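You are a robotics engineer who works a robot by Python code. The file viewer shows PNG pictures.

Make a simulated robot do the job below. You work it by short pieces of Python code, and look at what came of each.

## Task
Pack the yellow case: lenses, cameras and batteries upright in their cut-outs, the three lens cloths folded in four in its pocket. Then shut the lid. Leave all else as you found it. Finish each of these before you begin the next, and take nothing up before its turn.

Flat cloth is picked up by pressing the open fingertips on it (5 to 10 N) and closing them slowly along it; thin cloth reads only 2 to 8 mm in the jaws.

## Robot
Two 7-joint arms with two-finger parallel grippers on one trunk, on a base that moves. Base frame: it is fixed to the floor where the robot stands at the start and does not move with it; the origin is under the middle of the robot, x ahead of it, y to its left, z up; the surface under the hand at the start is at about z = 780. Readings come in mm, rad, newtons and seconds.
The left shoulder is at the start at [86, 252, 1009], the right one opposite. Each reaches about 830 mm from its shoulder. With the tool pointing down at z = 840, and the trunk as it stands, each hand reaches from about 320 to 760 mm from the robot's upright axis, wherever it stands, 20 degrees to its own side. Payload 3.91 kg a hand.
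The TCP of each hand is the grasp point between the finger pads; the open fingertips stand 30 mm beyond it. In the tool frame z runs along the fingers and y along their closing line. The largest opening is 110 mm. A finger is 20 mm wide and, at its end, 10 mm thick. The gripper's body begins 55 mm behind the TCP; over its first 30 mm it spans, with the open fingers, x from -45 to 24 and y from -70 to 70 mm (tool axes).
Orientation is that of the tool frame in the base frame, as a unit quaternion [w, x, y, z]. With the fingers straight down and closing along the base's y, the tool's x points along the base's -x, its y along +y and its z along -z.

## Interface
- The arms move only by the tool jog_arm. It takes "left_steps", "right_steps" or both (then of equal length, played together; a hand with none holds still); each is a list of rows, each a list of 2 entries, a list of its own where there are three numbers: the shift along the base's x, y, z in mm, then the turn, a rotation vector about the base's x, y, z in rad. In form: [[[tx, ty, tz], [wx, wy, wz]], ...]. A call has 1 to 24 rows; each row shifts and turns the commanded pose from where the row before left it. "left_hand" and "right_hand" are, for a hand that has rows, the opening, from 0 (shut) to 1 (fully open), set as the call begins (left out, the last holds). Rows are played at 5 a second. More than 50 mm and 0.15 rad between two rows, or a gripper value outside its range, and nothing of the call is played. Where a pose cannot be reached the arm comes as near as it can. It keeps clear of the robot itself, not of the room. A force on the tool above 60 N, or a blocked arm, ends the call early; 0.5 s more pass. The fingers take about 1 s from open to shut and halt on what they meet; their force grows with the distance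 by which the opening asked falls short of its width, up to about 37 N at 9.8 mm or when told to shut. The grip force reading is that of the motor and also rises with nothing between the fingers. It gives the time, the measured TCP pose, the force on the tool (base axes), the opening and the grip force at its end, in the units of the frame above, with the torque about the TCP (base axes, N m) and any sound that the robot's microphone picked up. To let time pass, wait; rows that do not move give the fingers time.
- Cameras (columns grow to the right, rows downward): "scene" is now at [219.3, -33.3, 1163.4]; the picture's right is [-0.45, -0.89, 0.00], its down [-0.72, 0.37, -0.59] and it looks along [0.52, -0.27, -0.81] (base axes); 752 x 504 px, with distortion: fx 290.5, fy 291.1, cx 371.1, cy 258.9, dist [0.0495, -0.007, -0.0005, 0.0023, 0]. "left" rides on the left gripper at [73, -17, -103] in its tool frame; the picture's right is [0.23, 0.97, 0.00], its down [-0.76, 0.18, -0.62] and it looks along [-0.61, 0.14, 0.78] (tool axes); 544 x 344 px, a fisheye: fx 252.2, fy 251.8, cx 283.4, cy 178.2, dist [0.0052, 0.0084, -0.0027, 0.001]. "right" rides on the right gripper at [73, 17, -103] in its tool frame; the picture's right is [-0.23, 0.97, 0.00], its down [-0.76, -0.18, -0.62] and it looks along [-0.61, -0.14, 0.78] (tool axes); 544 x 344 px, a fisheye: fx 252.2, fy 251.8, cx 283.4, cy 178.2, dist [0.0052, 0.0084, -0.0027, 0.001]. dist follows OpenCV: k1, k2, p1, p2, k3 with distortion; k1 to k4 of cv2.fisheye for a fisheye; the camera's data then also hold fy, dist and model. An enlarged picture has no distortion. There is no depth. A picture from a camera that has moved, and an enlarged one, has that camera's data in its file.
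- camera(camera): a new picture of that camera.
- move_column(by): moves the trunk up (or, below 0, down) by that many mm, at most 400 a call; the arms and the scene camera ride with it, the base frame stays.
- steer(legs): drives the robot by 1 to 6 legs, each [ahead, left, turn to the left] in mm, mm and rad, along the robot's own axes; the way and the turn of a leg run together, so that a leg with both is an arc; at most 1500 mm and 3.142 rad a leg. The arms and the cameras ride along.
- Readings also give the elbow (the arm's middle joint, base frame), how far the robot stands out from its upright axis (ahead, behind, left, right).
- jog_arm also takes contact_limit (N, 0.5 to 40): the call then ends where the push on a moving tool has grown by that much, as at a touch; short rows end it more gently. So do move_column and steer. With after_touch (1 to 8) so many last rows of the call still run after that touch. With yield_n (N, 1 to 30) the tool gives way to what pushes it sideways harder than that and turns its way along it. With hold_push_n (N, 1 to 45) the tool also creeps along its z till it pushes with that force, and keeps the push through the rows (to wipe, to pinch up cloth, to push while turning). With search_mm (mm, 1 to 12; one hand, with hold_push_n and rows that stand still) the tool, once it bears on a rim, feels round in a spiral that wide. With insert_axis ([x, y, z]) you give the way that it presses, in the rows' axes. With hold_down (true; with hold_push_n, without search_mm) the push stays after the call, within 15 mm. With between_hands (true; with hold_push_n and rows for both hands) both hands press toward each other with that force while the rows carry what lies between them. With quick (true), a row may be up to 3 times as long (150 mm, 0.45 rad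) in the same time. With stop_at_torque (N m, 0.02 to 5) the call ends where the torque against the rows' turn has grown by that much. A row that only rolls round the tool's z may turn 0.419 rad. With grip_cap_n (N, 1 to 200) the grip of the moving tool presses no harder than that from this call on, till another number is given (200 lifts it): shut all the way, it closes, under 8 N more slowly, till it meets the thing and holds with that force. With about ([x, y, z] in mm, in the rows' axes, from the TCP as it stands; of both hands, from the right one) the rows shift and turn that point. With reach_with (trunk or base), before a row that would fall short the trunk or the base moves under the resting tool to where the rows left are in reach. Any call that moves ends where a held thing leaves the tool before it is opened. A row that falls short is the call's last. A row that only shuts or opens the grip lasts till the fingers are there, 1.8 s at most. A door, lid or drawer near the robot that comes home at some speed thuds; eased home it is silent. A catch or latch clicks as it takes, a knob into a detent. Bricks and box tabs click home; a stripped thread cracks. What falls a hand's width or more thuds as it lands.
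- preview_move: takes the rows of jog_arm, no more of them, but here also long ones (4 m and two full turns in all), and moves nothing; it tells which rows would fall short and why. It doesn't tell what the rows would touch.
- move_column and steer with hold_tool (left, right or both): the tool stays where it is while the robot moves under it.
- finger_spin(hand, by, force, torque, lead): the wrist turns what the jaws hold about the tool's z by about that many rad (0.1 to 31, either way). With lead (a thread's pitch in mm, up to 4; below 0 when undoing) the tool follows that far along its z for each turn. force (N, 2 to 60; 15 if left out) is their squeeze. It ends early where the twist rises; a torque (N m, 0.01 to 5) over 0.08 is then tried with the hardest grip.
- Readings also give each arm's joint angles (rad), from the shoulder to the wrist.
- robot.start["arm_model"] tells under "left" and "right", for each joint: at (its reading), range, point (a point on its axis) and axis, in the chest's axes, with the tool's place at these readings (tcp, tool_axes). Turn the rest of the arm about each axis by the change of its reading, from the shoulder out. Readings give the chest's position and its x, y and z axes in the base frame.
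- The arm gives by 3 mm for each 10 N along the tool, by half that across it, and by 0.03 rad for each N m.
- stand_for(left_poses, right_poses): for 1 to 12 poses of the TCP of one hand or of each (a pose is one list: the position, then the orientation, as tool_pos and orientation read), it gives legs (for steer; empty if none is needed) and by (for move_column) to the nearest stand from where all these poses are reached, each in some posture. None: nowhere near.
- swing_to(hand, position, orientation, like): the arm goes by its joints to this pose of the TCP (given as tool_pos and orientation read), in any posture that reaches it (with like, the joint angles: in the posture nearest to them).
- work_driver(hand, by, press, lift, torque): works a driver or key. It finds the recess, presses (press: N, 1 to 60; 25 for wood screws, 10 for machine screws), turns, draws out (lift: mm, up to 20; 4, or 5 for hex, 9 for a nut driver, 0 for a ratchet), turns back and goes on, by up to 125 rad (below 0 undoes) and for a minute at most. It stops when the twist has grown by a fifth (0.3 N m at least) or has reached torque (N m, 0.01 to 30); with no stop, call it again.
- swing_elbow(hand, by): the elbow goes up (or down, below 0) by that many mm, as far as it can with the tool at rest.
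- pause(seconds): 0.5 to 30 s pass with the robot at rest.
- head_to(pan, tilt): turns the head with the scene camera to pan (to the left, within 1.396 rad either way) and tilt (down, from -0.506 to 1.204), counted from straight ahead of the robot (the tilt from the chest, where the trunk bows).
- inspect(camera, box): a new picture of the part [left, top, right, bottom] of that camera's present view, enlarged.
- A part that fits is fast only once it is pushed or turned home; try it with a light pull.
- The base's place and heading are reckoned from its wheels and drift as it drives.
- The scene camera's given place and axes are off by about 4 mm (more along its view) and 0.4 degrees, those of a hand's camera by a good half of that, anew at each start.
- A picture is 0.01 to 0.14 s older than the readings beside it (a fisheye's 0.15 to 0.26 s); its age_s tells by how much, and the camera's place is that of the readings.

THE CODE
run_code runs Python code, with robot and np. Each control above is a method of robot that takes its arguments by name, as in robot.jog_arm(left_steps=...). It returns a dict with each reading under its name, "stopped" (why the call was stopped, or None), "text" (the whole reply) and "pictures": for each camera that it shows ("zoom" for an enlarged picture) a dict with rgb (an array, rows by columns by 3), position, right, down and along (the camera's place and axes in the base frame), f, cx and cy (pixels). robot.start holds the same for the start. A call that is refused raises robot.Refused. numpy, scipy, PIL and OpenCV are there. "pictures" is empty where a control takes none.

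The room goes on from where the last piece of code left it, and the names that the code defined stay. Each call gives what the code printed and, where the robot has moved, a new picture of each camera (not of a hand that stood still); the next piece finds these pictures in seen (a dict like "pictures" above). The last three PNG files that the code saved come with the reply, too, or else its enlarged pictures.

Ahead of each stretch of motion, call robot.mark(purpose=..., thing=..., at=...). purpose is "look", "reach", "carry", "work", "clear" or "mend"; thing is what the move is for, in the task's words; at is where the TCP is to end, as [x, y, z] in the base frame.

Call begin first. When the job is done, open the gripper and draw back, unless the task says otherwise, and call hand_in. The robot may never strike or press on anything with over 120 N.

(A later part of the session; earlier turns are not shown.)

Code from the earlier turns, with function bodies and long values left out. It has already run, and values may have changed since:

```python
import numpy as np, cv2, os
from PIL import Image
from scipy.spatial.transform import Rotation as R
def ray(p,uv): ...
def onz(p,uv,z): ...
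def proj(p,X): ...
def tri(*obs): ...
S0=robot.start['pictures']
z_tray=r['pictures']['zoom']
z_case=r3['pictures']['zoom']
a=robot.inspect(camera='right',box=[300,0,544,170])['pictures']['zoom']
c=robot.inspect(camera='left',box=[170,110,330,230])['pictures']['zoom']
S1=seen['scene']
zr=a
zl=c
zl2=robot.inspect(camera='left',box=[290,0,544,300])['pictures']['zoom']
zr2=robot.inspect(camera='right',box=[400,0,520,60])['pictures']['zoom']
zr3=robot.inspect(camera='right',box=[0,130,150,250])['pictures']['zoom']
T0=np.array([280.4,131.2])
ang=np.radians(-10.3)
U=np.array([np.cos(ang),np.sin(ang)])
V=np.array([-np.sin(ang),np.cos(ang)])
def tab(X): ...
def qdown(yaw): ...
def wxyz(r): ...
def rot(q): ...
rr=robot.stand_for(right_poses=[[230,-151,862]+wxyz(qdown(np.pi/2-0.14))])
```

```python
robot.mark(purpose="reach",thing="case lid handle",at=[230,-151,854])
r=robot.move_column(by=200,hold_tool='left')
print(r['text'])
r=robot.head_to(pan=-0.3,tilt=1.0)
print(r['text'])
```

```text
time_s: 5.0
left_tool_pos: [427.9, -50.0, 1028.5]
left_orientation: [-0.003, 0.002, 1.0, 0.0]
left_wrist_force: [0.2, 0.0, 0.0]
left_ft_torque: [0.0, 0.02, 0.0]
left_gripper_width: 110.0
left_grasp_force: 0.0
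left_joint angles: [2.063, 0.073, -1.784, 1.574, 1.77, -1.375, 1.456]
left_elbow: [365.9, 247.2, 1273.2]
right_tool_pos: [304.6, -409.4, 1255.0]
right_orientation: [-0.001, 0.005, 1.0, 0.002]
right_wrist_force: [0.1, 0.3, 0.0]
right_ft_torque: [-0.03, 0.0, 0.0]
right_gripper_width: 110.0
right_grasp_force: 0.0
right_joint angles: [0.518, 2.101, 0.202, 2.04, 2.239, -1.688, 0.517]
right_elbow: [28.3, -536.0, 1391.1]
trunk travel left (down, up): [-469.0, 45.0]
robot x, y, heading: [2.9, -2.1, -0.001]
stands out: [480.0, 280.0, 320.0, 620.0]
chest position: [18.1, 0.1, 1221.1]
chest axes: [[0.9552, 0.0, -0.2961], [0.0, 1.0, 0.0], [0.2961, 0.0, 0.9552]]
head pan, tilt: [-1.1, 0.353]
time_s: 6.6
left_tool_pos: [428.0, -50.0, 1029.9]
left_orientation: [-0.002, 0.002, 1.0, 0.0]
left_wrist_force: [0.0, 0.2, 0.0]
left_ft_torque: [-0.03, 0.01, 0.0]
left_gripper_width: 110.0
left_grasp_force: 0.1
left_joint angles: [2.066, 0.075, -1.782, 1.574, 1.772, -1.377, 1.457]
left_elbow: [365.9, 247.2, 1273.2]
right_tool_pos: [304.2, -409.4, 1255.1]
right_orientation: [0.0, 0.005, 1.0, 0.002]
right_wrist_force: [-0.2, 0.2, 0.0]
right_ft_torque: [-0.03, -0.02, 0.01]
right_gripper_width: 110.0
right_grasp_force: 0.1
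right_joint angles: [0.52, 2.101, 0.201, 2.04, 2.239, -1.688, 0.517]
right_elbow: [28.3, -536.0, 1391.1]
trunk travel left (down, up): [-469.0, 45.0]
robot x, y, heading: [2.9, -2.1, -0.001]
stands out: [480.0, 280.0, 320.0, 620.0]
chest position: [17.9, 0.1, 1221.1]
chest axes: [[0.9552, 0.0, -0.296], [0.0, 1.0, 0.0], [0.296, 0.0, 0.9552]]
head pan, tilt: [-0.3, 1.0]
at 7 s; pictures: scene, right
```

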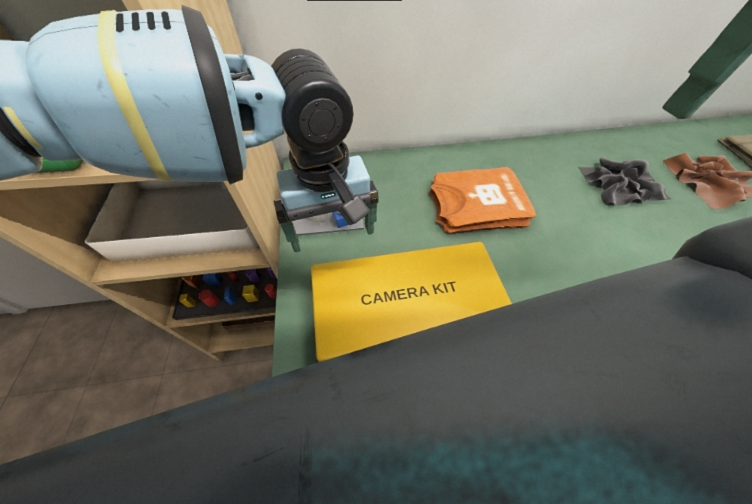

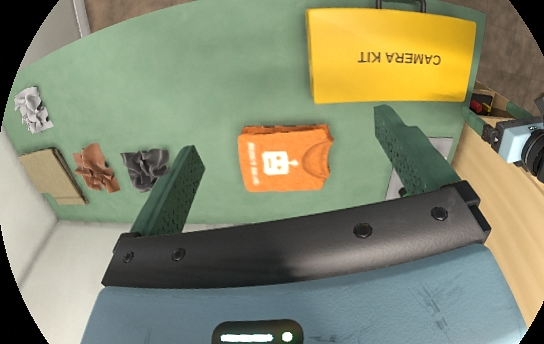

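```python
ST={k:v for k,v in r.items() if k not in('pictures','text')}
LAST={}
def upd(r):
    for k,v in r.items():
        if k not in('pictures','text'): ST[k]=v
    for k,p in (r.get('pictures') or {}).items(): LAST[k]=p
    return r
def pos(h): return np.array(ST[h+'_tool_pos'],float)
def ori(h): return rot(ST[h+'_orientation'])
def show(r,hands=('left','right')):
    print('t',r.get('time_s'),'stopped:',r.get('stopped'))
    for h in hands:
        M=ori(h).as_matrix()
        print(h,pos(h),'z',M[:,2].round(3),'yaw',round(float(np.degrees(np.arctan2(-M[0,1],M[1,1]))),1),'F',ST[h+'_wrist_force'],'T',ST[h+'_ft_torque'],'w',ST[h+'_gripper_width'],'g',ST[h+'_grasp_force'],'q',ST[h+'_joint angles'],'elb',ST[h+'_elbow'])
    known=('time_s','left_','right_','trunk','robot x','stands','chest','head')
    for l in r['text'].split('\n'):
        if not l.startswith(known): print('  >',l)
def path(p0,r0,wps,step=40,astep=0.12,n=None,blend=25,ease=True):
    """waypoints (pos,rot) -> list of poses; corners are rounded"""
    P=[np.array(p0,float)]+[np.array(w[0],float) for w in wps]
    Q=[r0]
    for w in wps: Q.append(w[1] if len(w)>1 and w[1] is not None else Q[-1])
    L=[max(np.linalg.norm(P[i+1]-P[i]),(Q[i+1]*Q[i].inv()).magnitude()*step/astep,1e-3) for i in range(len(wps))]
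    C=np.r_[0,np.cumsum(L)]
    def at(s):
        s=min(max(s,0),C[-1]); i=min(np.searchsorted(C,s,side='right')-1,len(L)-1); f=(s-C[i])/L[i]
        return P[i]+(P[i+1]-P[i])*f, R.from_rotvec((Q[i+1]*Q[i].inv()).as_rotvec()*f)*Q[i]
    if n is None: n=int(np.ceil(C[-1]/step))+(1 if ease and C[-1]>step else 0)
    n=max(n,1)
    w=np.ones(n)
    if ease and n>=3: w[0]=w[-1]=0.5
    S=np.cumsum(w)/w.sum()*C[-1]
    out=[]
    for s in S:
        b=min(blend,s,C[-1]-s)
        pp=np.mean([at(s+d)[0] for d in np.linspace(-b,b,7)],0)
        out.append((pp,at(s)[1]))
    return out
def torows(p0,r0,poses):
    rows=[];p,q=np.array(p0,float),r0
    for pp,qq in poses:
        rows.append([[float(x) for x in pp-p],[float(x) for x in (qq*q.inv()).as_rotvec()]]); p,q=pp,qq
    return rows
def rows(h,wps,**k): return torows(pos(h),ori(h),path(pos(h),ori(h),wps,**k))
ZERO=[[0,0,0],[0,0,0]]
def jog(h,rw,hand=None,quiet=False,**k):
    for i in range(0,len(rw),24):
        a={h+'_steps':rw[i:i+24]}
        if hand is not None and i==0: a[h+'_hand']=float(hand)
        r=upd(robot.jog_arm(**a,**k))
        if r['stopped']: break
    if not quiet: show(r,(h,))
    return r
def go(h,wps,hand=None,step=40,astep=0.12,n=None,blend=25,ease=True,**k):
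    return jog(h,rows(h,wps,step=step,astep=astep,n=n,blend=blend,ease=ease),hand,**k)
def prev(h,wps,**k):
    rw=rows(h,wps,**k)
    if len(rw)>24: rw=rows(h,wps,**{**k,'n':24})
    t=robot.preview_move(**{h+'_steps':rw})['text']; print(len(rw),'rows:',t)
def mark(p,t,at): robot.mark(purpose=p,thing=t,at=[float(x) for x in at])
AM=robot.start['arm_model']
def chest():
    return np.array(ST['chest position'],float),np.array(ST['chest axes'],float).T
def fk(h,q,ch=None):
    m=AM[h]; c,A=ch if ch is not None else chest()
    Rm=np.eye(3);t=np.zeros(3);pts=[];axs=[]
    for i in range(7):
        p=Rm@np.array(m['point'][i])+t; ax=Rm@np.array(m['axis'][i]); ax/=np.linalg.norm(ax)
        pts.append(p);axs.append(ax)
        Ri=R.from_rotvec(ax*(q[i]-m['at'][i])).as_matrix()
        Rm=Ri@Rm; t=Ri@(t-p)+p
    tcp=Rm@np.array(m['tcp'])+t; T=Rm@np.array(m['tool_axes']).T
    return c+A@tcp, A@T, np.array(pts)@A.T+c, np.array(axs)@A.T
for h in('left','right'):
    f=fk(h,ST[h+'_joint angles']); print(h,f[0],pos(h)); print(f[2].round(0))
CYAW=np.radians(-8.0)
for yaw in(CYAW-np.pi/2,CYAW+np.pi/2):
    prev('left',[((230,-151,920),qdown(yaw)),((230,-151,854),None)])
```

```text
left [ 428.115  -49.807 1030.376] [ 428.   -50.  1029.9]
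[[  37.  182. 1215.]
 [  37.  252. 1215.]
 [ 135.  260. 1234.]
 [ 366.  248. 1274.]
 [ 406.  154. 1261.]
 [ 429.  -50. 1220.]
 [ 429.  -50. 1165.]]
right [ 304.186 -409.642 1255.245] [ 304.2 -409.4 1255.1]
[[  37. -182. 1215.]
 [  37. -252. 1215.]
 [  26. -338. 1264.]
 [  28. -536. 1391.]
 [ 123. -511. 1421.]
 [ 305. -410. 1445.]
 [ 304. -410. 1390.]]
17 rows: every row is in reach
15 rows: left hand would fall short: row 12, 13 (row 12: joint 6, 7 at its end (1 is at the shoulder); short by 13.0 mm and 0.07 rad; another posture of the arm reaches the last pose; with reach_with the robot looks for a place from which the rows are in reach)
at 7 s; pictures: scene
```

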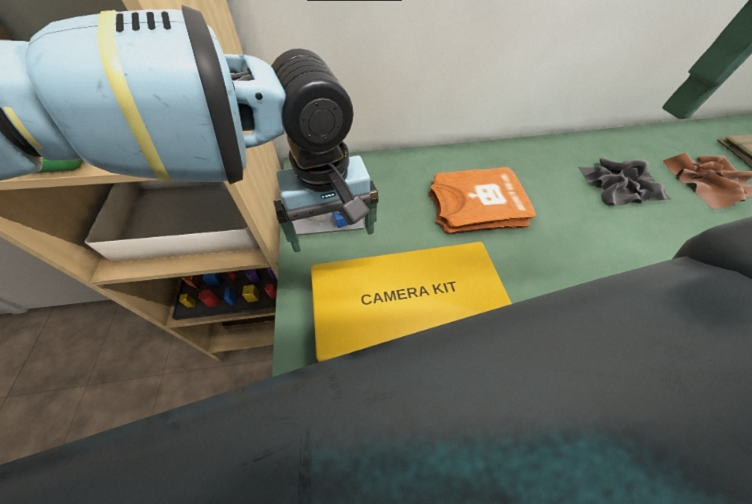

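```python
mark("reach","case lid handle",[230,-151,905])
r=go('left',[((260,-140,960),qdown(CYAW-np.pi/2*0.9)),((230,-151,905),qdown(CYAW-np.pi/2))],hand=26/110,astep=0.14)
zz=robot.inspect(camera='left',box=[170,20,420,200])['pictures']['zoom']
Image.fromarray(zz['rgb']).resize((1088,1088),Image.LANCZOS).save('a.png')
```

```text
t 9.8 stopped: None
left [ 229.5 -151.2  906.1] z [-0.    -0.006 -1.   ] yaw -97.9 F [0.3, 0.6, 0.4] T [-0.09, 0.05, -0.01] w 26.0 g 0.1 q [1.798, -0.311, -1.883, 1.728, 1.45, -1.293, 0.358] elb [344.0, 122.9, 1182.1]
  > left joints allow a turn about the tool's z of: [0.0, -2.618]
at 10 s; pictures: scene, left, a.png
```

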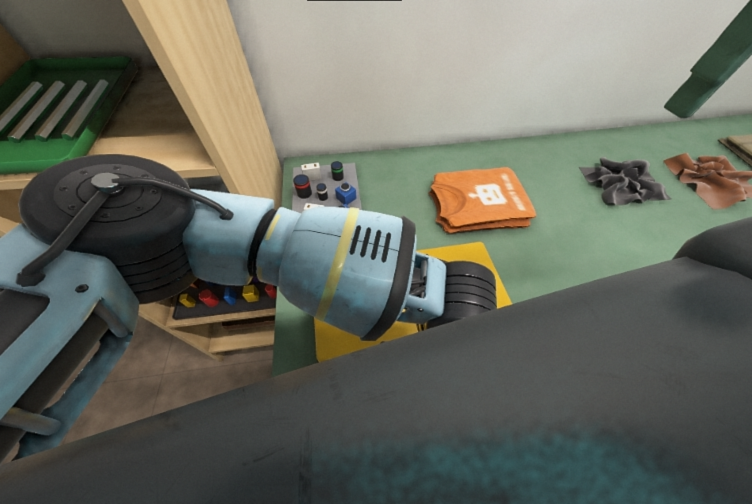

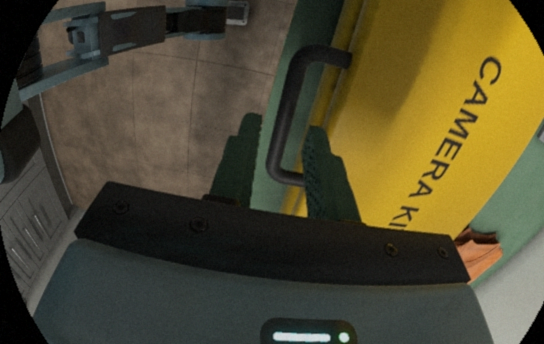

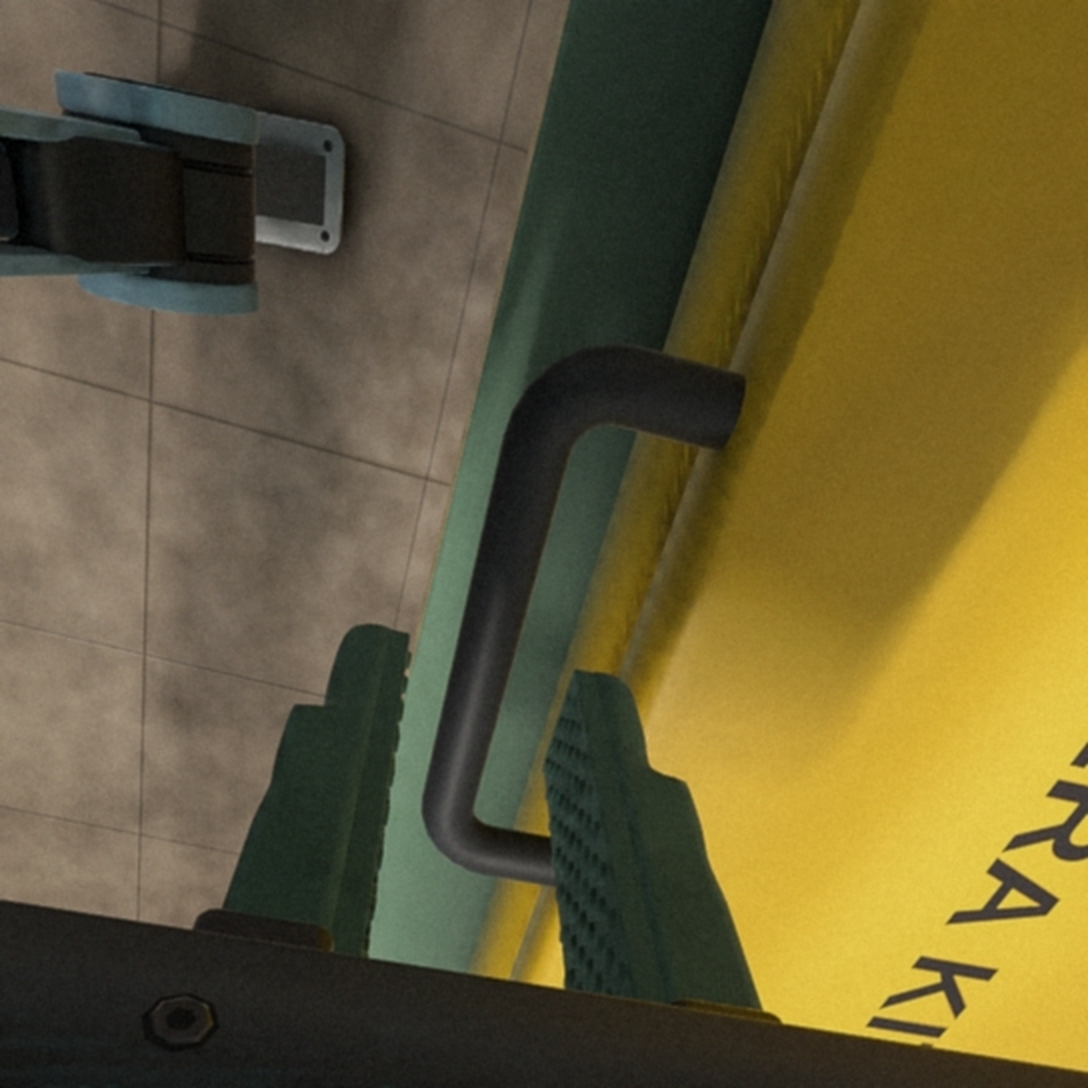

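```python
h2=lambda *uv:[(u/2,v/2) for u,v in uv]
print('root L',tri((zz,(737/2,411/2)),(zr2,(242,411)),(z_case,(351,308))))
print('root L',tri((zz,(737/2,411/2)),(zl2,(256,68))))
for z in (838,844,850):
    print(z,onz(zz,h2((530,480),(453,790),(737,411)),z).round(1).tolist())
# finger tip corners, near side
Tm=ori('left').as_matrix()
for sy in(-13,13):
    X=pos('left')+Tm@np.array([10,sy,30]); print(proj(zz,X)*2)
def onplane(p,uv,X0,n):
    d=ray(p,uv); n=np.array(n,float); t=((np.array(X0)-p['position'])@n)/(d@n); return p['position']+d*t[:,None]
CU=np.array([np.cos(CYAW),np.sin(CYAW),0]); CV=np.array([-np.sin(CYAW),np.cos(CYAW),0])
bot=onz(zz,h2((772,0),(667,340),(572,670)),780); print('bottom edge',bot)
print('seam',onplane(zz,h2((860,0),(735,360),(625,670)),bot[1],CU))
print('top',onplane(zz,h2((925,0),(800,360),(680,660)),bot[1],CU))
print('root',onplane(zz,h2((737,411)),bot[1],CU))
```

```text
root L (array([ 270. , -106. ,  845.6]), [1.6, 6.1, 4.6])
root L (array([ 264. , -105.1,  860.8]), [2.3, 2.3])
838 [[234.9, -122.0, 838.0], [225.4, -194.0, 838.0], [270.5, -106.9, 838.0]]
844 [[234.5, -120.4, 844.0], [225.2, -189.9, 844.0], [268.8, -105.8, 844.0]]
850 [[234.0, -118.7, 850.0], [225.1, -185.7, 850.0], [267.1, -104.7, 850.0]]
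[[424.636 648.243]]
[[575.01  680.472]]
bottom edge [[ 274.129  -47.546  780.   ]
 [ 266.876 -104.265  780.   ]
 [ 258.058 -188.705  780.   ]]
seam [[ 274.027  -53.381  835.522]
 [ 267.634  -98.869  839.169]
 [ 259.456 -157.06   842.105]]
top [[ 273.619  -56.283  862.836]
 [ 268.339  -93.853  870.378]
 [ 261.87  -139.882  871.774]]
root [[ 266.836 -104.545  850.932]]
at 10 s; pictures: none, as the robot has not moved
```

```python
mark("reach","case lid handle",[230,-151,856])
r=go('left',[((230,-151,856),qdown(CYAW-np.pi/2))],hand=22/110,step=20,contact_limit=8)
if not r['stopped']:
    r=jog('left',[ZERO],hand=0,grip_cap_n=20)
```

```text
t 12.2 stopped: None
left [ 230.2 -151.3  855.7] z [ 0.     0.003 -1.   ] yaw -97.9 F [-0.1, 0.0, 0.6] T [0.0, -0.01, 0.01] w 22.0 g 0.2 q [1.665, -0.314, -1.944, 1.656, 1.335, -1.292, 0.333] elb [337.2, 123.0, 1137.9]
  > left joints allow a turn about the tool's z of: [0.175, -2.967]
t 13.2 stopped: None
left [ 231.3 -151.4  855.7] z [ 0.005  0.004 -1.   ] yaw -97.5 F [1.6, -1.3, 0.5] T [0.0, -0.04, 0.34] w 11.8 g 19.1 q [1.665, -0.312, -1.944, 1.655, 1.333, -1.292, 0.339] elb [337.2, 123.0, 1137.9]
  > left joints allow a turn about the tool's z of: [0.175, -2.967]
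at 13 s; pictures: scene, left
```

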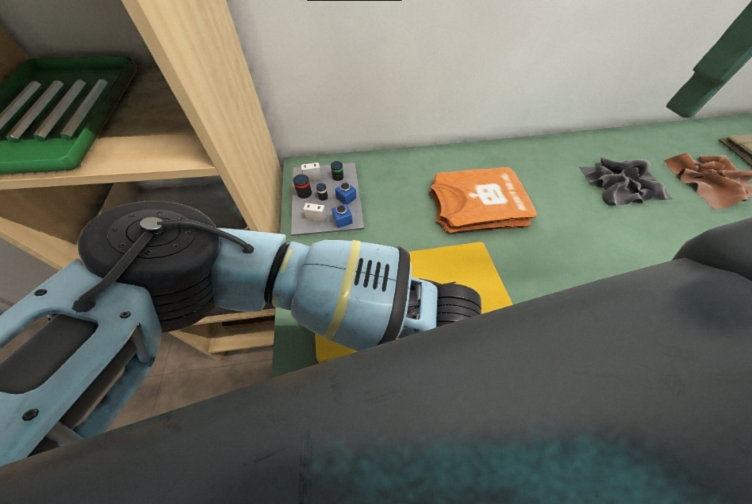

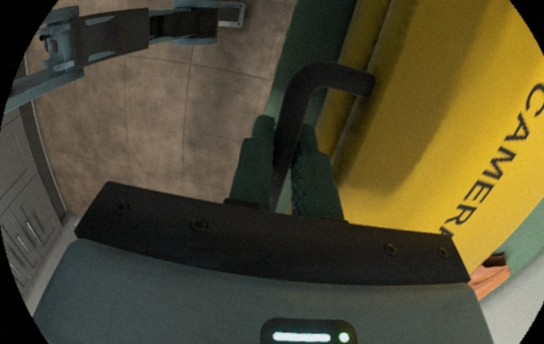

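```python
z_tray2=robot.inspect(camera='scene',box=[270,150,390,240])['pictures']['zoom']
Image.fromarray(z_tray2['rgb']).resize((1504,1006),Image.LANCZOS).save('tray2.png')
z_cl=robot.inspect(camera='scene',box=[570,120,752,230])['pictures']['zoom']
CYAW=np.radians(-7.3); CU=np.array([np.cos(CYAW),np.sin(CYAW),0]); CV=np.array([-np.sin(CYAW),np.cos(CYAW),0]); EZ=np.array([0,0,1.])
BAR0=np.array([231.8,-151.4,846.]); HINGE=BAR0+CU*226+EZ*(830-846)
def bar(th):
    return HINGE+R.from_rotvec(CV*np.radians(th)).apply(BAR0-HINGE)
print([bar(t).round(0) for t in(0,10,45,90,105)])
def arc(h,ths,off,q):
    return torows(pos(h),ori(h),[(bar(t)+off,q) for t in ths])
QH=qdown(CYAW-np.pi/2)
print(robot.preview_move(left_steps=arc('left',np.arange(5,111,5),EZ*10,QH))['text'])
mark("work","case lid",bar(100)+EZ*10)
r=jog('left',arc('left',[1,2,4,6,9,12],EZ*10,QH),contact_limit=18)
```

```text
[array([ 232., -151.,  846.]), array([ 238., -152.,  885.]), array([ 309., -161., 1001.]), array([ 472., -182., 1056.]), array([ 529., -190., 1044.])]
left hand would fall short: row 16, 17, 18, 19, 20, 21, 22 (row 16: the arm would meet the robot's body; short by 19.0 mm and 0.0 rad; no clear posture reaches the last pose from here; it does with the base 71.0 mm ahead and -71.0 to the left; it does with the tool turned by [-0.419, -0.314, 0.0] rad about the base axes; with reach_with the robot looks for a place from which the rows are in reach)
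t 15.6 stopped: None
left [ 240.  -151.9  899.9] z [-0.001  0.002 -1.   ] yaw -97.7 F [3.7, 1.1, -8.2] T [-0.06, 0.1, 0.01] w 11.8 g 18.3 q [1.731, -0.29, -1.85, 1.698, 1.401, -1.358, 0.319] elb [343.9, 129.0, 1160.2]
  > left joints allow a turn about the tool's z of: [1.745, -2.967]
at 16 s; pictures: scene, left, tray2.png
```

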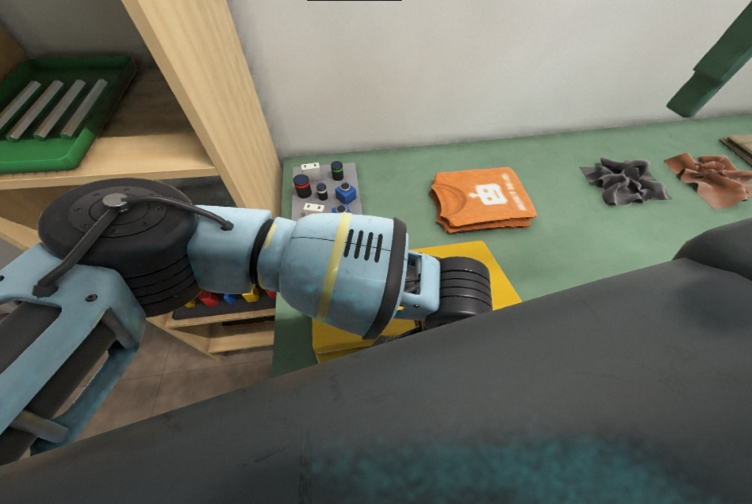

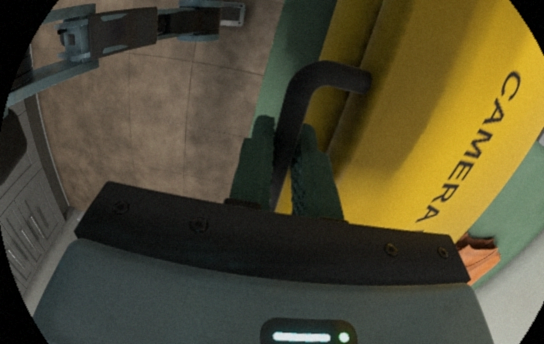

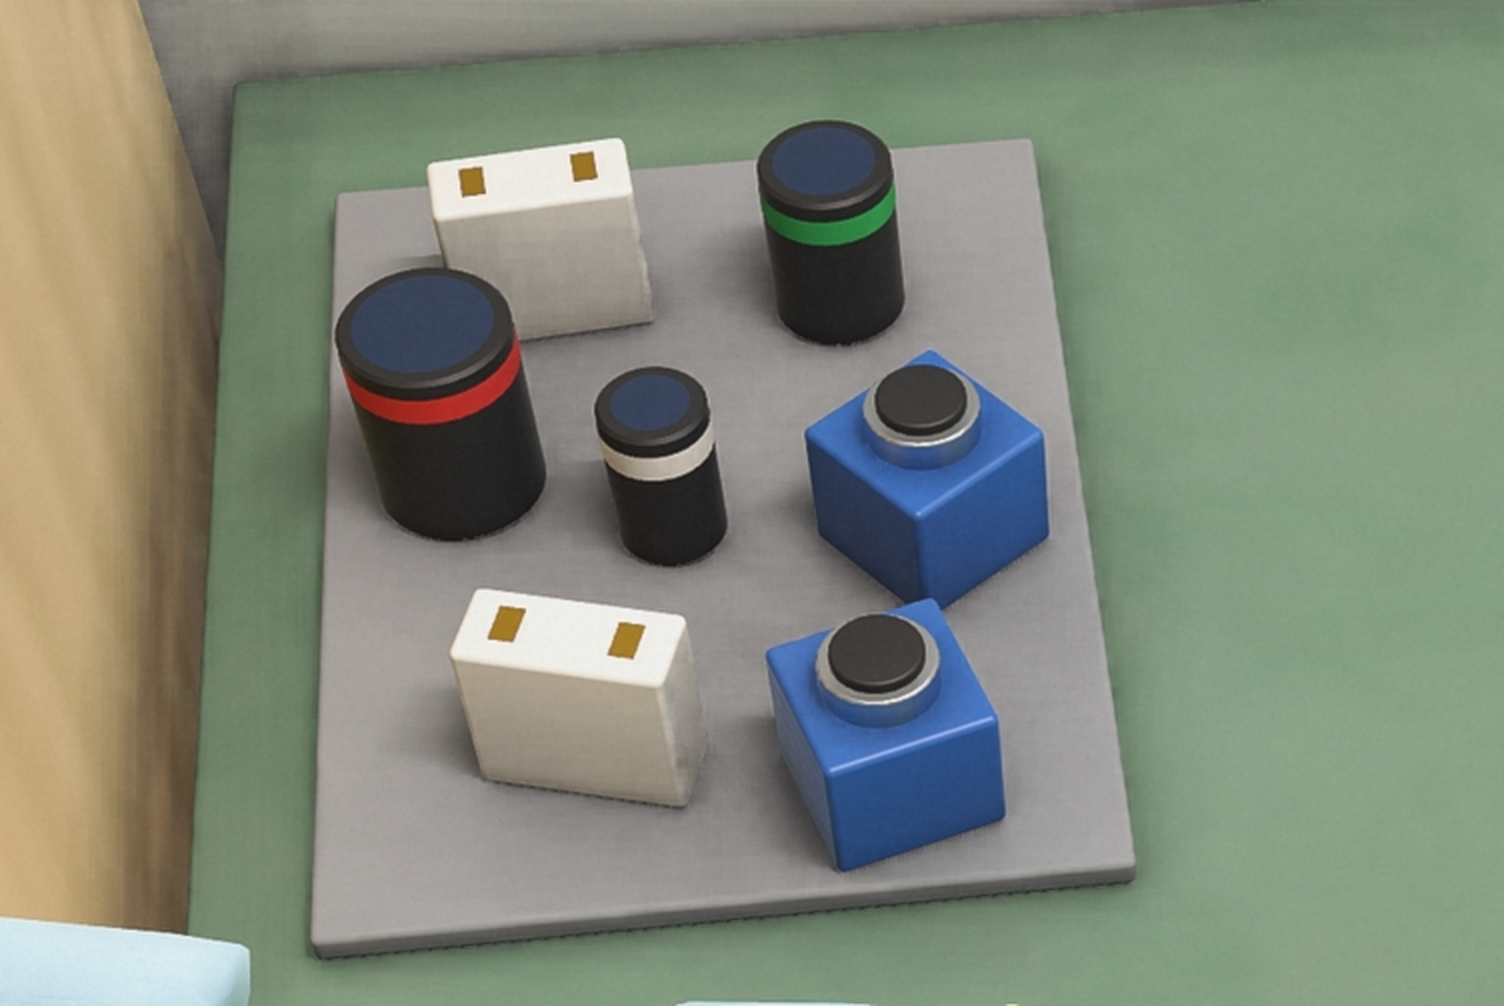

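```python
def arc2(ths,leanmax,t0=35,t1=95):
    out=[]
    for t in ths:
        l=np.radians(leanmax*np.clip((t-t0)/(t1-t0),0,1))
        Rl=R.from_rotvec(-CV*l)
        out.append((bar(t)+Rl.apply(EZ*10),Rl*QH))
    return out
for lm in(15,22,30):
    print(lm,robot.preview_move(left_steps=torows(pos('left'),ori('left'),arc2(np.arange(15,116,5),lm)))['text'])
print(arc2([100],30)[0][1].as_matrix())
```

```text
15 left hand would fall short: row 16, 17, 18, 19, 20, 21 (row 16: the arm would meet the robot's body; short by 10.0 mm and 0.017 rad; no clear posture reaches the last pose from here; it does with the base 0.0 mm ahead and -100.0 to the left; it does with the tool turned by [-0.401, -0.314, -0.087] rad about the base axes; with reach_with the robot looks for a place from which the rows are in reach)
22 left hand would fall short: row 18, 19, 20, 21 (row 18: the arm would meet the robot's body; short by 20.0 mm and 0.0 rad; no clear posture reaches the last pose from here; it does with the base 0.0 mm ahead and -100.0 to the left; it does with the tool turned by [-0.192, -0.157, -0.07] rad about the base axes; with reach_with the robot looks for a place from which the rows are in reach)
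30 left hand would fall short: row 19, 20, 21 (row 19: the arm would meet the robot's body; short by 20.0 mm and 0.0 rad; no clear posture reaches the last pose from here; it does with the base 100.0 mm ahead and 0.0 to the left; it does with the tool turned by [-0.035, -0.262, 0.0] rad about the base axes; with reach_with the robot looks for a place from which the rows are in reach)
[[ 0.127  0.859  0.496]
 [ 0.992 -0.11  -0.064]
 [ 0.     0.5   -0.866]]
at 16 s; pictures: scene
```

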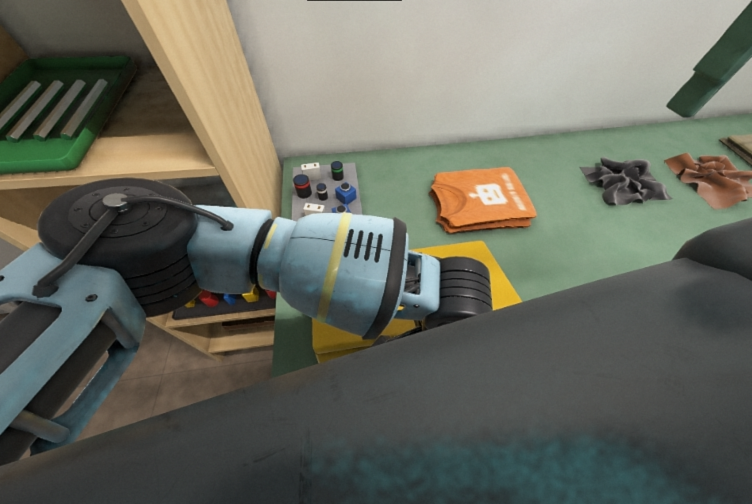

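```python
r=jog('left',torows(pos('left'),ori('left'),arc2([15,20,26,32,38,44,48],30)))
```

```text
t 17.5 stopped: None
left [ 315.3 -162.8 1021.6] z [ 0.111 -0.017 -0.994] yaw -97.8 F [0.9, -0.5, -11.1] T [0.01, -0.02, -0.25] w 11.8 g 18.3 q [1.948, -0.243, -1.637, 1.621, 1.527, -1.497, 0.162] elb [353.2, 143.0, 1235.0]
  > left joints allow a turn about the tool's z of: [3.142, -2.793]
at 18 s; pictures: scene, left
```

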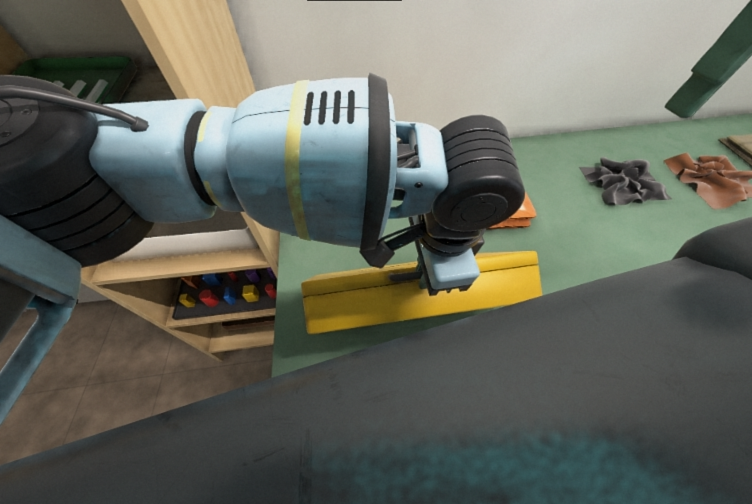

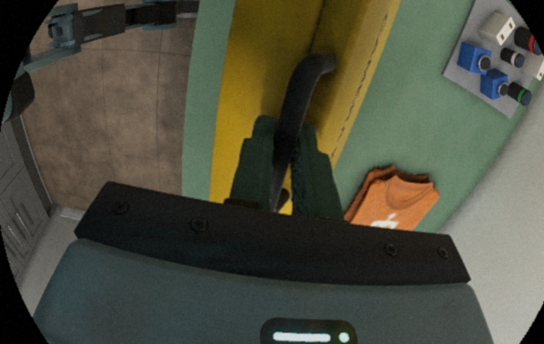

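```python
za=robot.inspect(camera='scene',box=[290,220,560,350])['pictures']['zoom']
zb=robot.inspect(camera='left',box=[180,0,420,200])['pictures']['zoom']
zc=robot.inspect(camera='right',box=[290,0,490,120])['pictures']['zoom']
def sv(p,name,k=2):
    im=Image.fromarray(p['rgb'] if isinstance(p,dict) else p); im.resize((int(im.width*k),int(im.height*k)),Image.LANCZOS).save(name)
sv(za,'a.png');sv(zb,'b.png');sv(zc,'c.png')
```

```text
at 18 s; pictures: a.png, b.png, c.png
```

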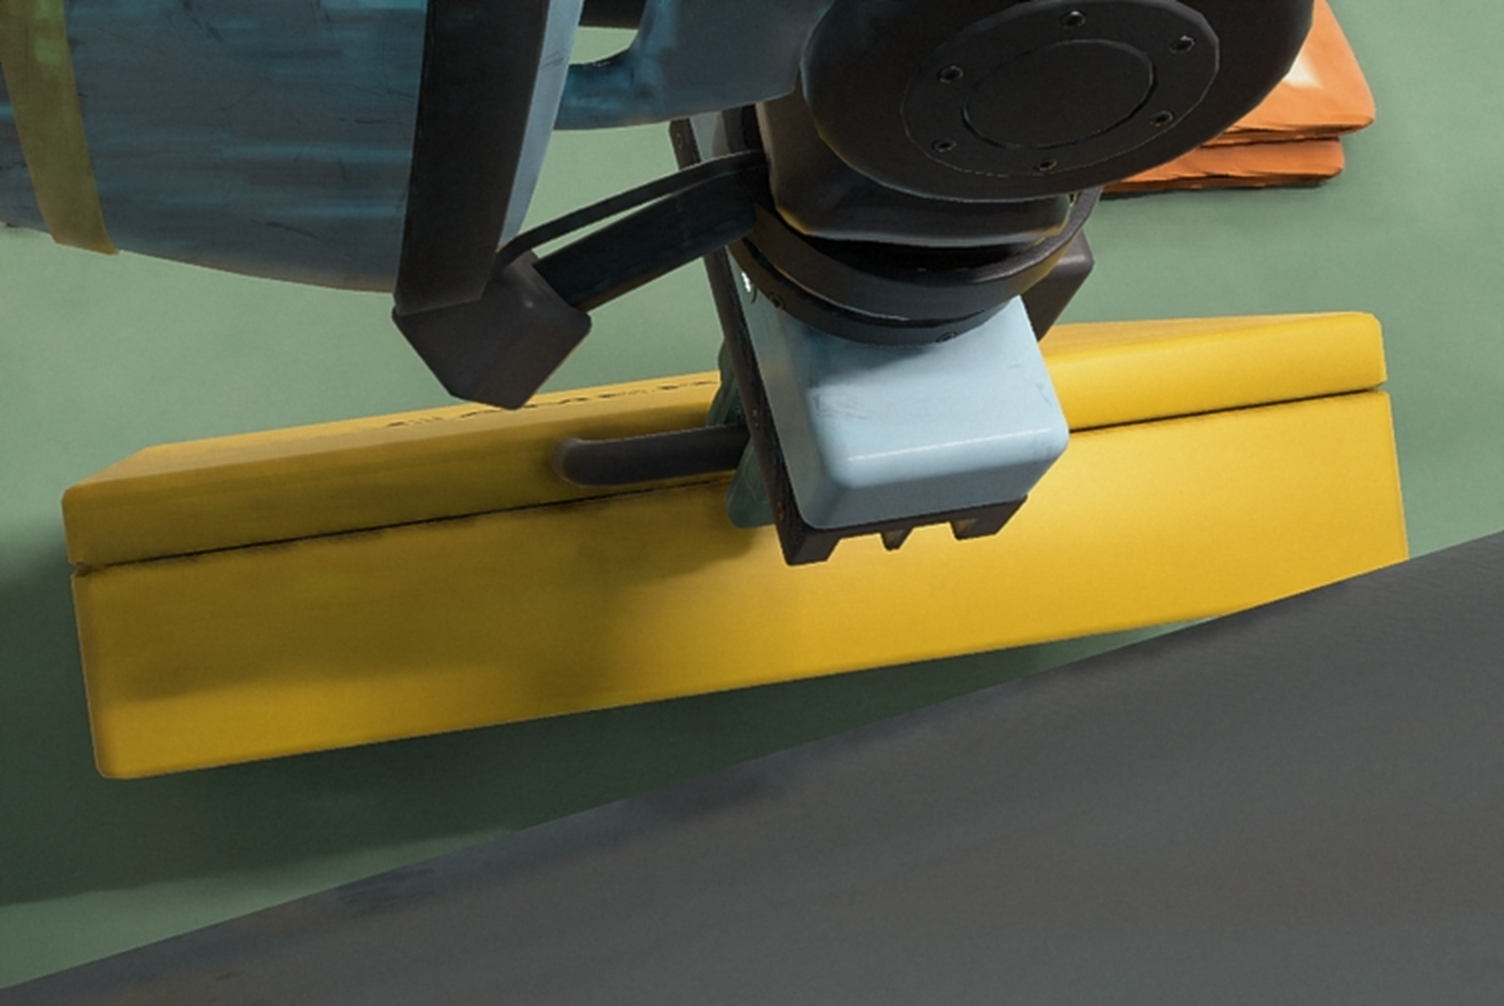

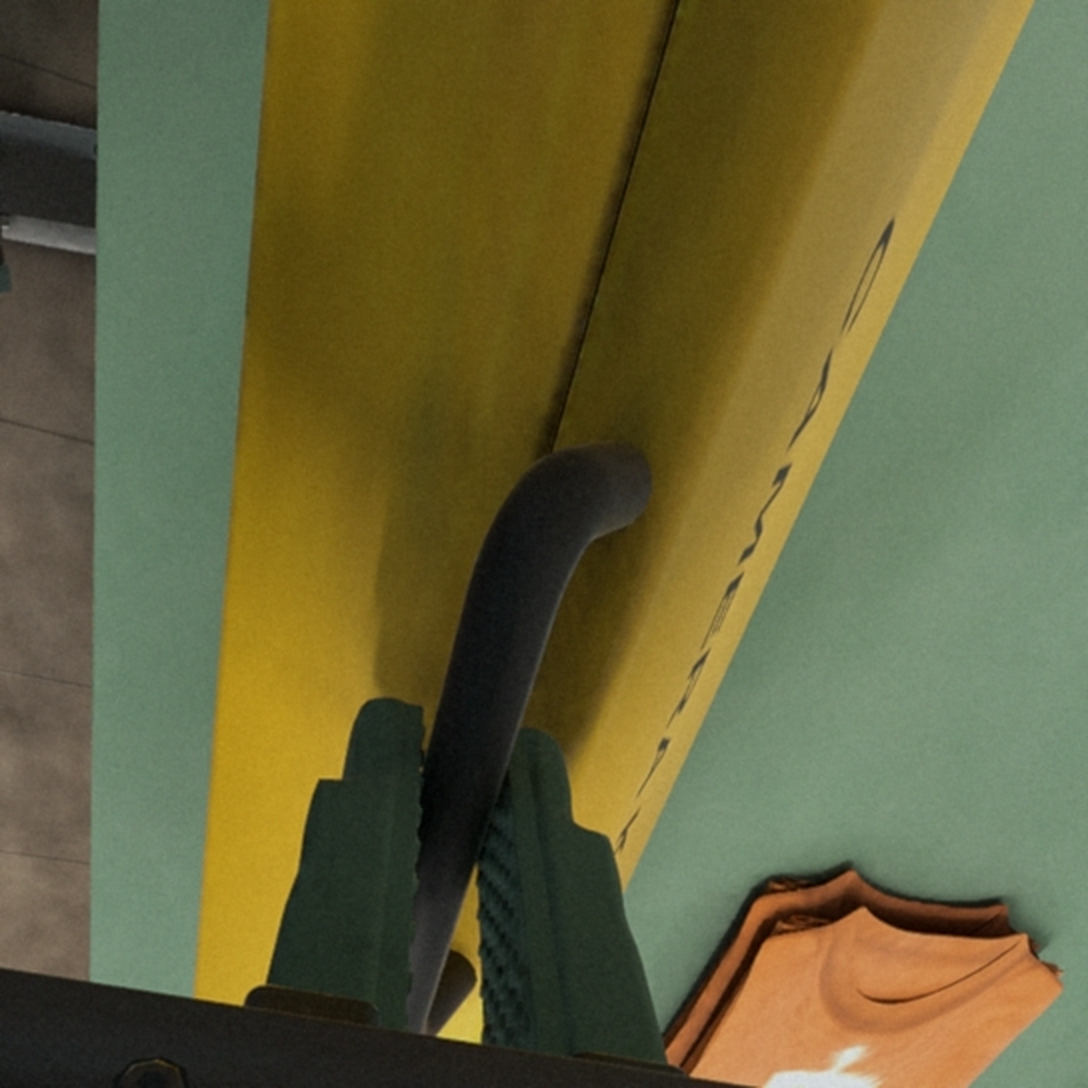

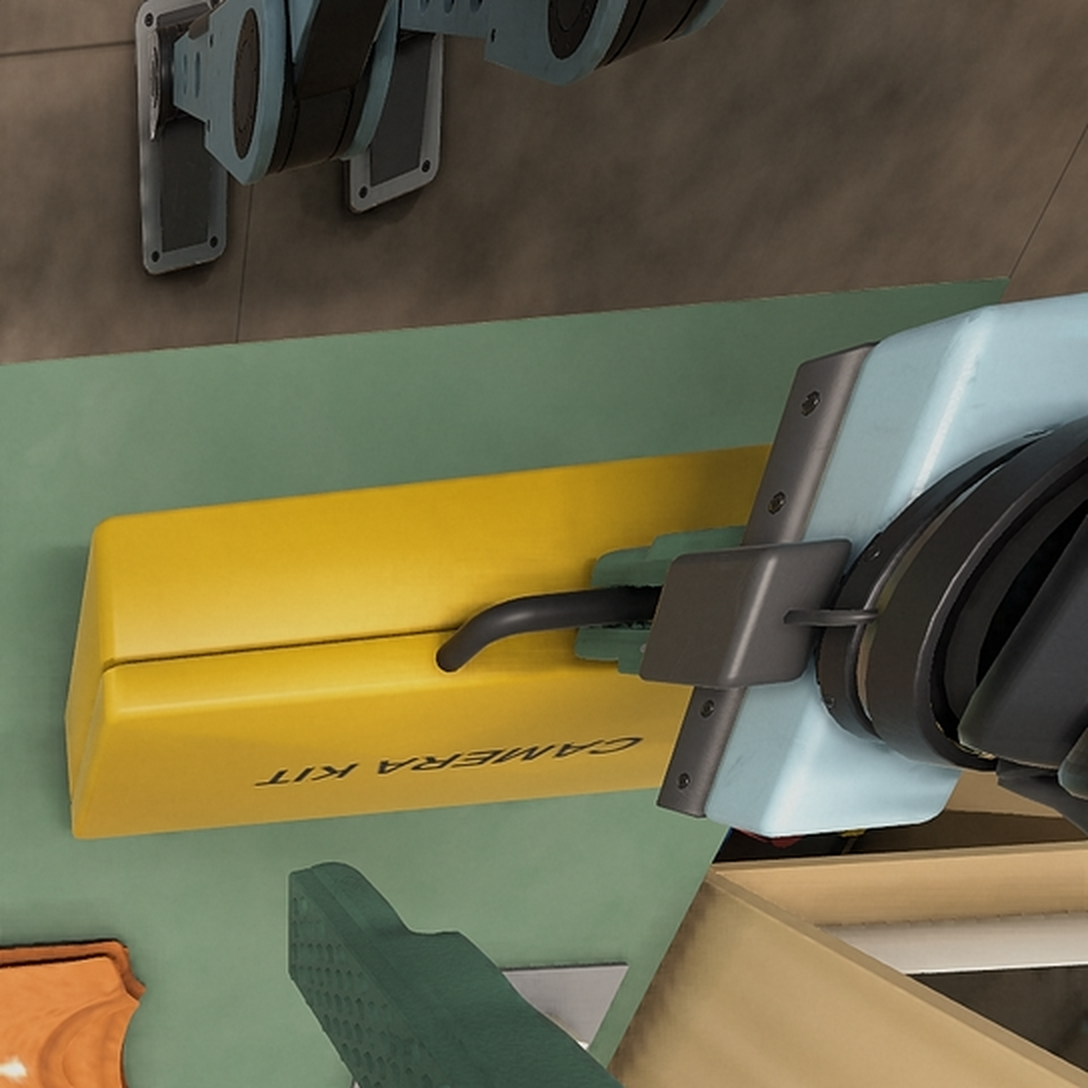

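```python
from scipy.optimize import least_squares
# case frame: origin back-bottom edge middle, a=forward(toward back), b=left, c=up
def casept(x,a,b,c):
    Rc=R.from_rotvec([0,0,x[3]])*R.from_rotvec([0,x[4],0])*R.from_rotvec([x[9],0,0])
    return np.array(x[:3])+Rc.apply([a,b,c])
obs=[(za,(100,778),('F','L','B')),(za,(72,570),('F','L','S')),(za,(64,490),('F','L','T')),(za,(1380,314),('F','R','T')),(za,(1388,387),('F','R','S')),(za,(148,446),('K','L','T')),
     (zc,(97,519),('F','R','B')),(zc,(103,665),('F','R','S')),(zc,(107,716),('F','R','T')),(zc,(74,839),('K','R','T')),(zc,(64,715),('K','R','B'))]
def res(x):
    W,D,H,Sm=x[5:9];o=[]
    for p,uv,(a,b,c) in obs:
        X=casept(x,{'F':-D,'K':0}[a],{'L':W/2,'R':-W/2}[b],{'B':0,'S':Sm,'T':H}[c])
        o+=list((proj(p,X)[0]-np.array(uv)/2)*np.linalg.norm(X-p['position'])/p['f'])
    o.append((D-192)*0.3)
    return o
f=least_squares(res,[380,-170,780,-0.13,1.0,375,190,78,58,0]); x=f.x
print(x,np.degrees(x[3:5]),np.array(f.fun).round(1))
Rc=R.from_rotvec([0,0,x[3]])*R.from_rotvec([0,x[4],0])
print('tcp in case',Rc.inv().apply(pos('left')-x[:3]))
print('bar',tri((zb,(255,285)),(za,(300,232))), tri((zc,(260,305)),(zb,(210,500))))
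```

```text
[ 390.67  -177.645  774.352   -0.154    0.972  380.442  197.217   77.412   55.823   -0.024] [-8.832 55.708] [ 1.6 -1.9  0.8  0.7 -0.3  1.5 -3.6 -5.7 -3.2 -5.7 -2.5 -1.7 -3.5 -1.5 -0.6 -4.9 -0.4 -4.  -0.6 -2.5 -0.9  0.6  1.6]
tcp in case [-247.515    3.097   75.89 ]
bar (array([ 317.9, -117.3, 1015.1]), [2.4, 2.4]) (array([ 315.8, -204.7, 1005.4]), [1.7, 1.7])
at 18 s; pictures: none, as the robot has not moved
```

```python
def qpush(pitch,yaw):
    # tool pointing forward, pitched down by pitch (deg), yawed left of CU by yaw (deg); camera underneath
    return R.from_rotvec([0,0,CYAW+np.radians(yaw)])*R.from_rotvec([0,-np.radians(90-pitch),0])*qdown(0)
FACE=BAR0+CU*33
for pitch in(20,30,40):
  for yaw in(0,20,35):
    q=qpush(pitch,yaw); tip=FACE-CV*25; tip[2]=806
    P=tip-q.apply([0,0,30])
    rr=robot.stand_for(left_poses=[list(BAR0+EZ*10)+wxyz(QH),list(bar(15)+EZ*10)+wxyz(QH)],right_poses=[list(P)+wxyz(q),list(P-CU*30)+wxyz(q)])
    print(pitch,yaw,rr['text'].replace('\n',' '))
```

```text
20 0 legs: [[-75.0, 0.0, 0.0]] by: 0.0
20 20 legs: [] by: 0.0
20 35 legs: [] by: 0.0
30 0 legs: [[-75.0, 0.0, 0.0]] by: 0.0
30 20 legs: [] by: 0.0
30 35 legs: [] by: 0.0
40 0 legs: [[-75.0, 0.0, 0.0]] by: 0.0
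40 20 legs: [] by: 0.0
40 35 legs: [] by: 0.0
at 18 s; pictures: scene
```

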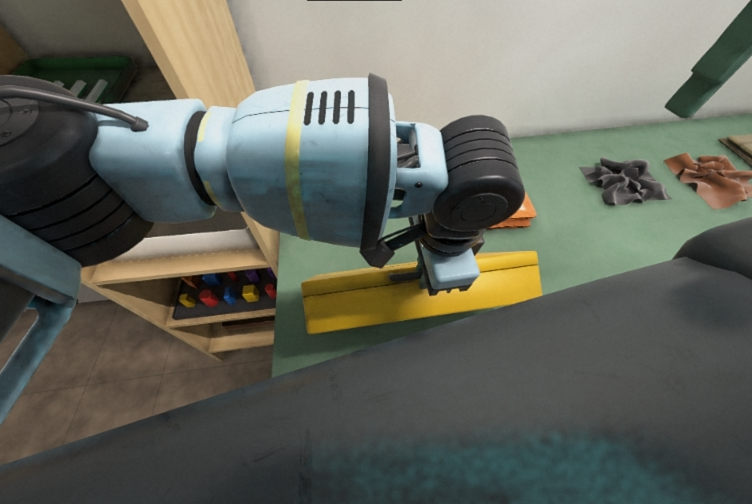

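```python
b0=pos('left')+ori('left').apply([0,0,10.5])
E=b0+CU*76; E[2]=780; L=np.linalg.norm(b0-E); ph0=np.degrees(np.arcsin((b0[2]-780)/L)); print(b0,L,ph0)
poses=[]
phs=[69,63,56,49,43,38]
for i,ph in enumerate(phs):
    Rl=R.from_rotvec(-CV*np.radians(6.5*max(0,1-(i+1)/4)))
    poses.append((E-CU*L*np.cos(np.radians(ph))+EZ*L*np.sin(np.radians(ph))+Rl.apply(EZ*10.5),Rl*QH))
rw=torows(pos('left'),ori('left'),poses)
print(poses[-1][0],robot.preview_move(left_steps=rw)['text'])
mark("mend","yellow case",BAR0+EZ*10)
r=jog('left',rw,grip_cap_n=30)
```

```text
[ 316.462 -162.983 1011.166] 243.33879958851583 71.80079416543924
[ 201.647 -148.275  940.314] every row is in reach
t 19.1 stopped: None
left [ 199.1 -148.   940.7] z [-0.    -0.003 -1.   ] yaw -97.1 F [-4.0, 0.0, -1.5] T [0.02, -0.13, -0.1] w 11.5 g 37.0 q [1.775, -0.312, -1.773, 1.826, 1.435, -1.424, 0.463] elb [342.8, 122.0, 1178.2]
  > left joints allow a turn about the tool's z of: [0.349, -2.793]
at 19 s; pictures: scene, left
```

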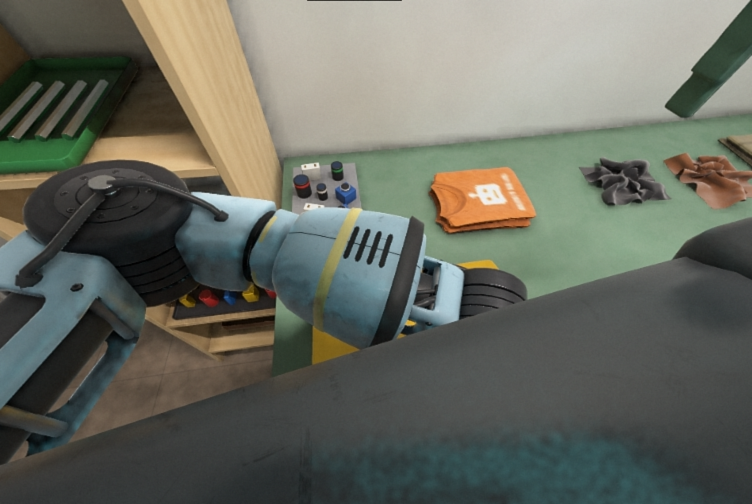

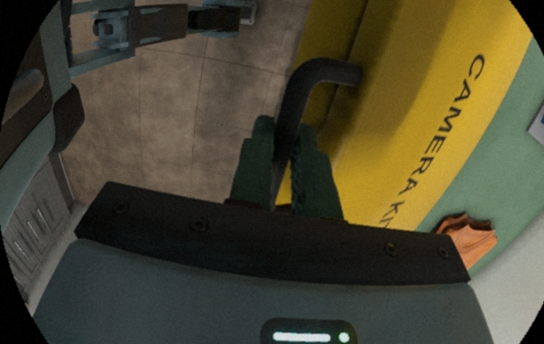

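```python
r=go('left',[((203,-148,895),QH),((230,-151.3,866),QH),((231.3,-151.4,856),QH)],step=15,blend=10,contact_limit=20)
```

```text
t 23.2 stopped: None
left [ 228.3 -151.4  862.2] z [-0.003  0.    -1.   ] yaw -96.6 F [-8.3, 3.7, 15.4] T [0.01, -0.03, 0.27] w 11.5 g 37.0 q [1.649, -0.304, -1.92, 1.662, 1.328, -1.316, 0.347] elb [336.2, 125.1, 1135.9]
  > left joints allow a turn about the tool's z of: [0.524, -2.967]
at 23 s; pictures: scene, left
```

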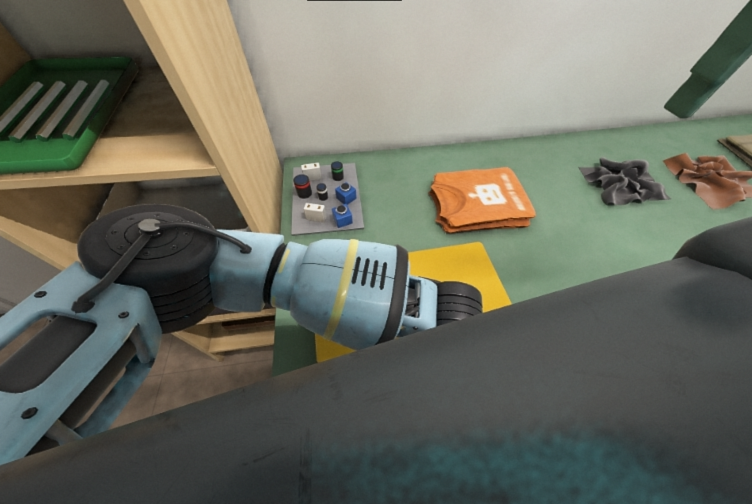

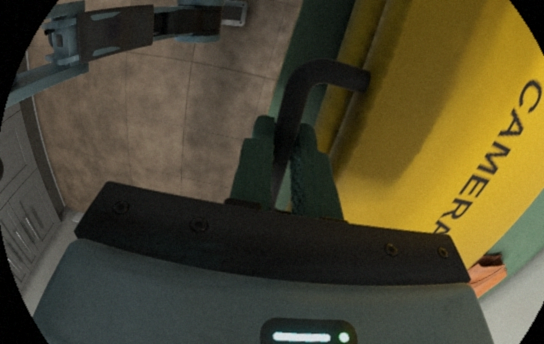

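```python
def handpts(h,p,q,w=0):
    pts=[]
    for x in(-10,10):
        for s in(-1,1):
            pts+= [[x,s*(w/2+10),30],[x,s*w/2,30],[x,s*(w/2+16),0],[x,s*(w/2+20),-55]]
    for x in(-45,24):
        for y in(-72,-36,0,36,72):
            for z in(-55,-85,-125): pts.append([x,y,z])
    cy=-17 if h=='left' else 17
    for dx in(-12,25):
        for dy in(-18,18):
            for dz in(-30,15): pts.append([73+dx,cy+dy,-103+dz])
    for a in np.arange(0,6.28,0.785):
        for z in(-135,-190,-235): pts.append([50*np.cos(a),50*np.sin(a),z])
    return np.array(p)+q.apply(np.array(pts,float))
def boxdist(P,c,ax,hs):
    l=np.abs((P-c)@np.array(ax).T)-hs
    return np.linalg.norm(np.maximum(l,0),axis=1)+np.minimum(l.max(1),0)
U3=np.r_[U,0];V3=np.r_[V,0]
def d_table(P): return boxdist(P,np.r_[T0,0]+U3*339-V3*820+EZ*760,[U3,V3,EZ],[339,820,20])
def d_case(P): return boxdist(P,FACE*[1,1,0]+CU*97+EZ*819,[CU,CV,EZ],[97,190,39])
FACE=np.array([229.5,-151.4,846])+CU*33
QP=qpush(12,20); TIP=FACE-CV*4; TIP[2]=798
PP=TIP-QP.apply([0,0,30])
wps=[((215,-400,1000),qpush(55,30)),((165,-290,850),qpush(20,25)),(PP-QP.apply([0,0,60]),QP),(PP-QP.apply([0,0,14]),QP)]
prev('right',wps,step=45,astep=0.14)
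for p,q in path(pos('right'),ori('right'),wps,step=45,astep=0.14):
    H=handpts('right',p,q); HL=handpts('left',pos('left'),ori('left'),12)
    print(p.round(0),d_table(H).min().round(0),d_case(H).min().round(0),np.linalg.norm(H[:,None]-HL[None],axis=2).min().round(0))
```

```text
16 rows: right hand would fall short: row 4, 5, 6, 7, 8, 9, 10, 11, 12, 13, 14, 15 (row 4: joint 4 at its end (1 is at the shoulder); short by 11.0 mm and 0.035 rad; another posture of the arm reaches the last pose; with reach_with the robot looks for a place from which the rows are in reach)
[ 296. -408. 1236.] 425.0 351.0 234.0
[ 282. -407. 1196.] 385.0 311.0 206.0
[ 269. -405. 1156.] 345.0 271.0 177.0
[ 255. -404. 1117.] 305.0 232.0 159.0
[ 241. -403. 1077.] 265.0 193.0 139.0
[ 228. -401. 1037.] 226.0 155.0 130.0
[ 215. -395.  999.] 189.0 119.0 131.0
[ 204. -375.  966.] 157.0 85.0 120.0
[ 193. -352.  934.] 127.0 57.0 102.0
[ 182. -328.  902.] 98.0 40.0 83.0
[ 172. -305.  870.] 69.0 39.0 68.0
[ 167. -275.  846.] 49.0 46.0 52.0
[ 170. -235.  834.] 39.0 48.0 46.0
[ 175. -196.  822.] 30.0 48.0 22.0
[ 200. -174.  812.] 16.0 27.0 17.0
[ 220. -169.  807.] 11.0 7.0 17.0
at 23 s; pictures: scene
```

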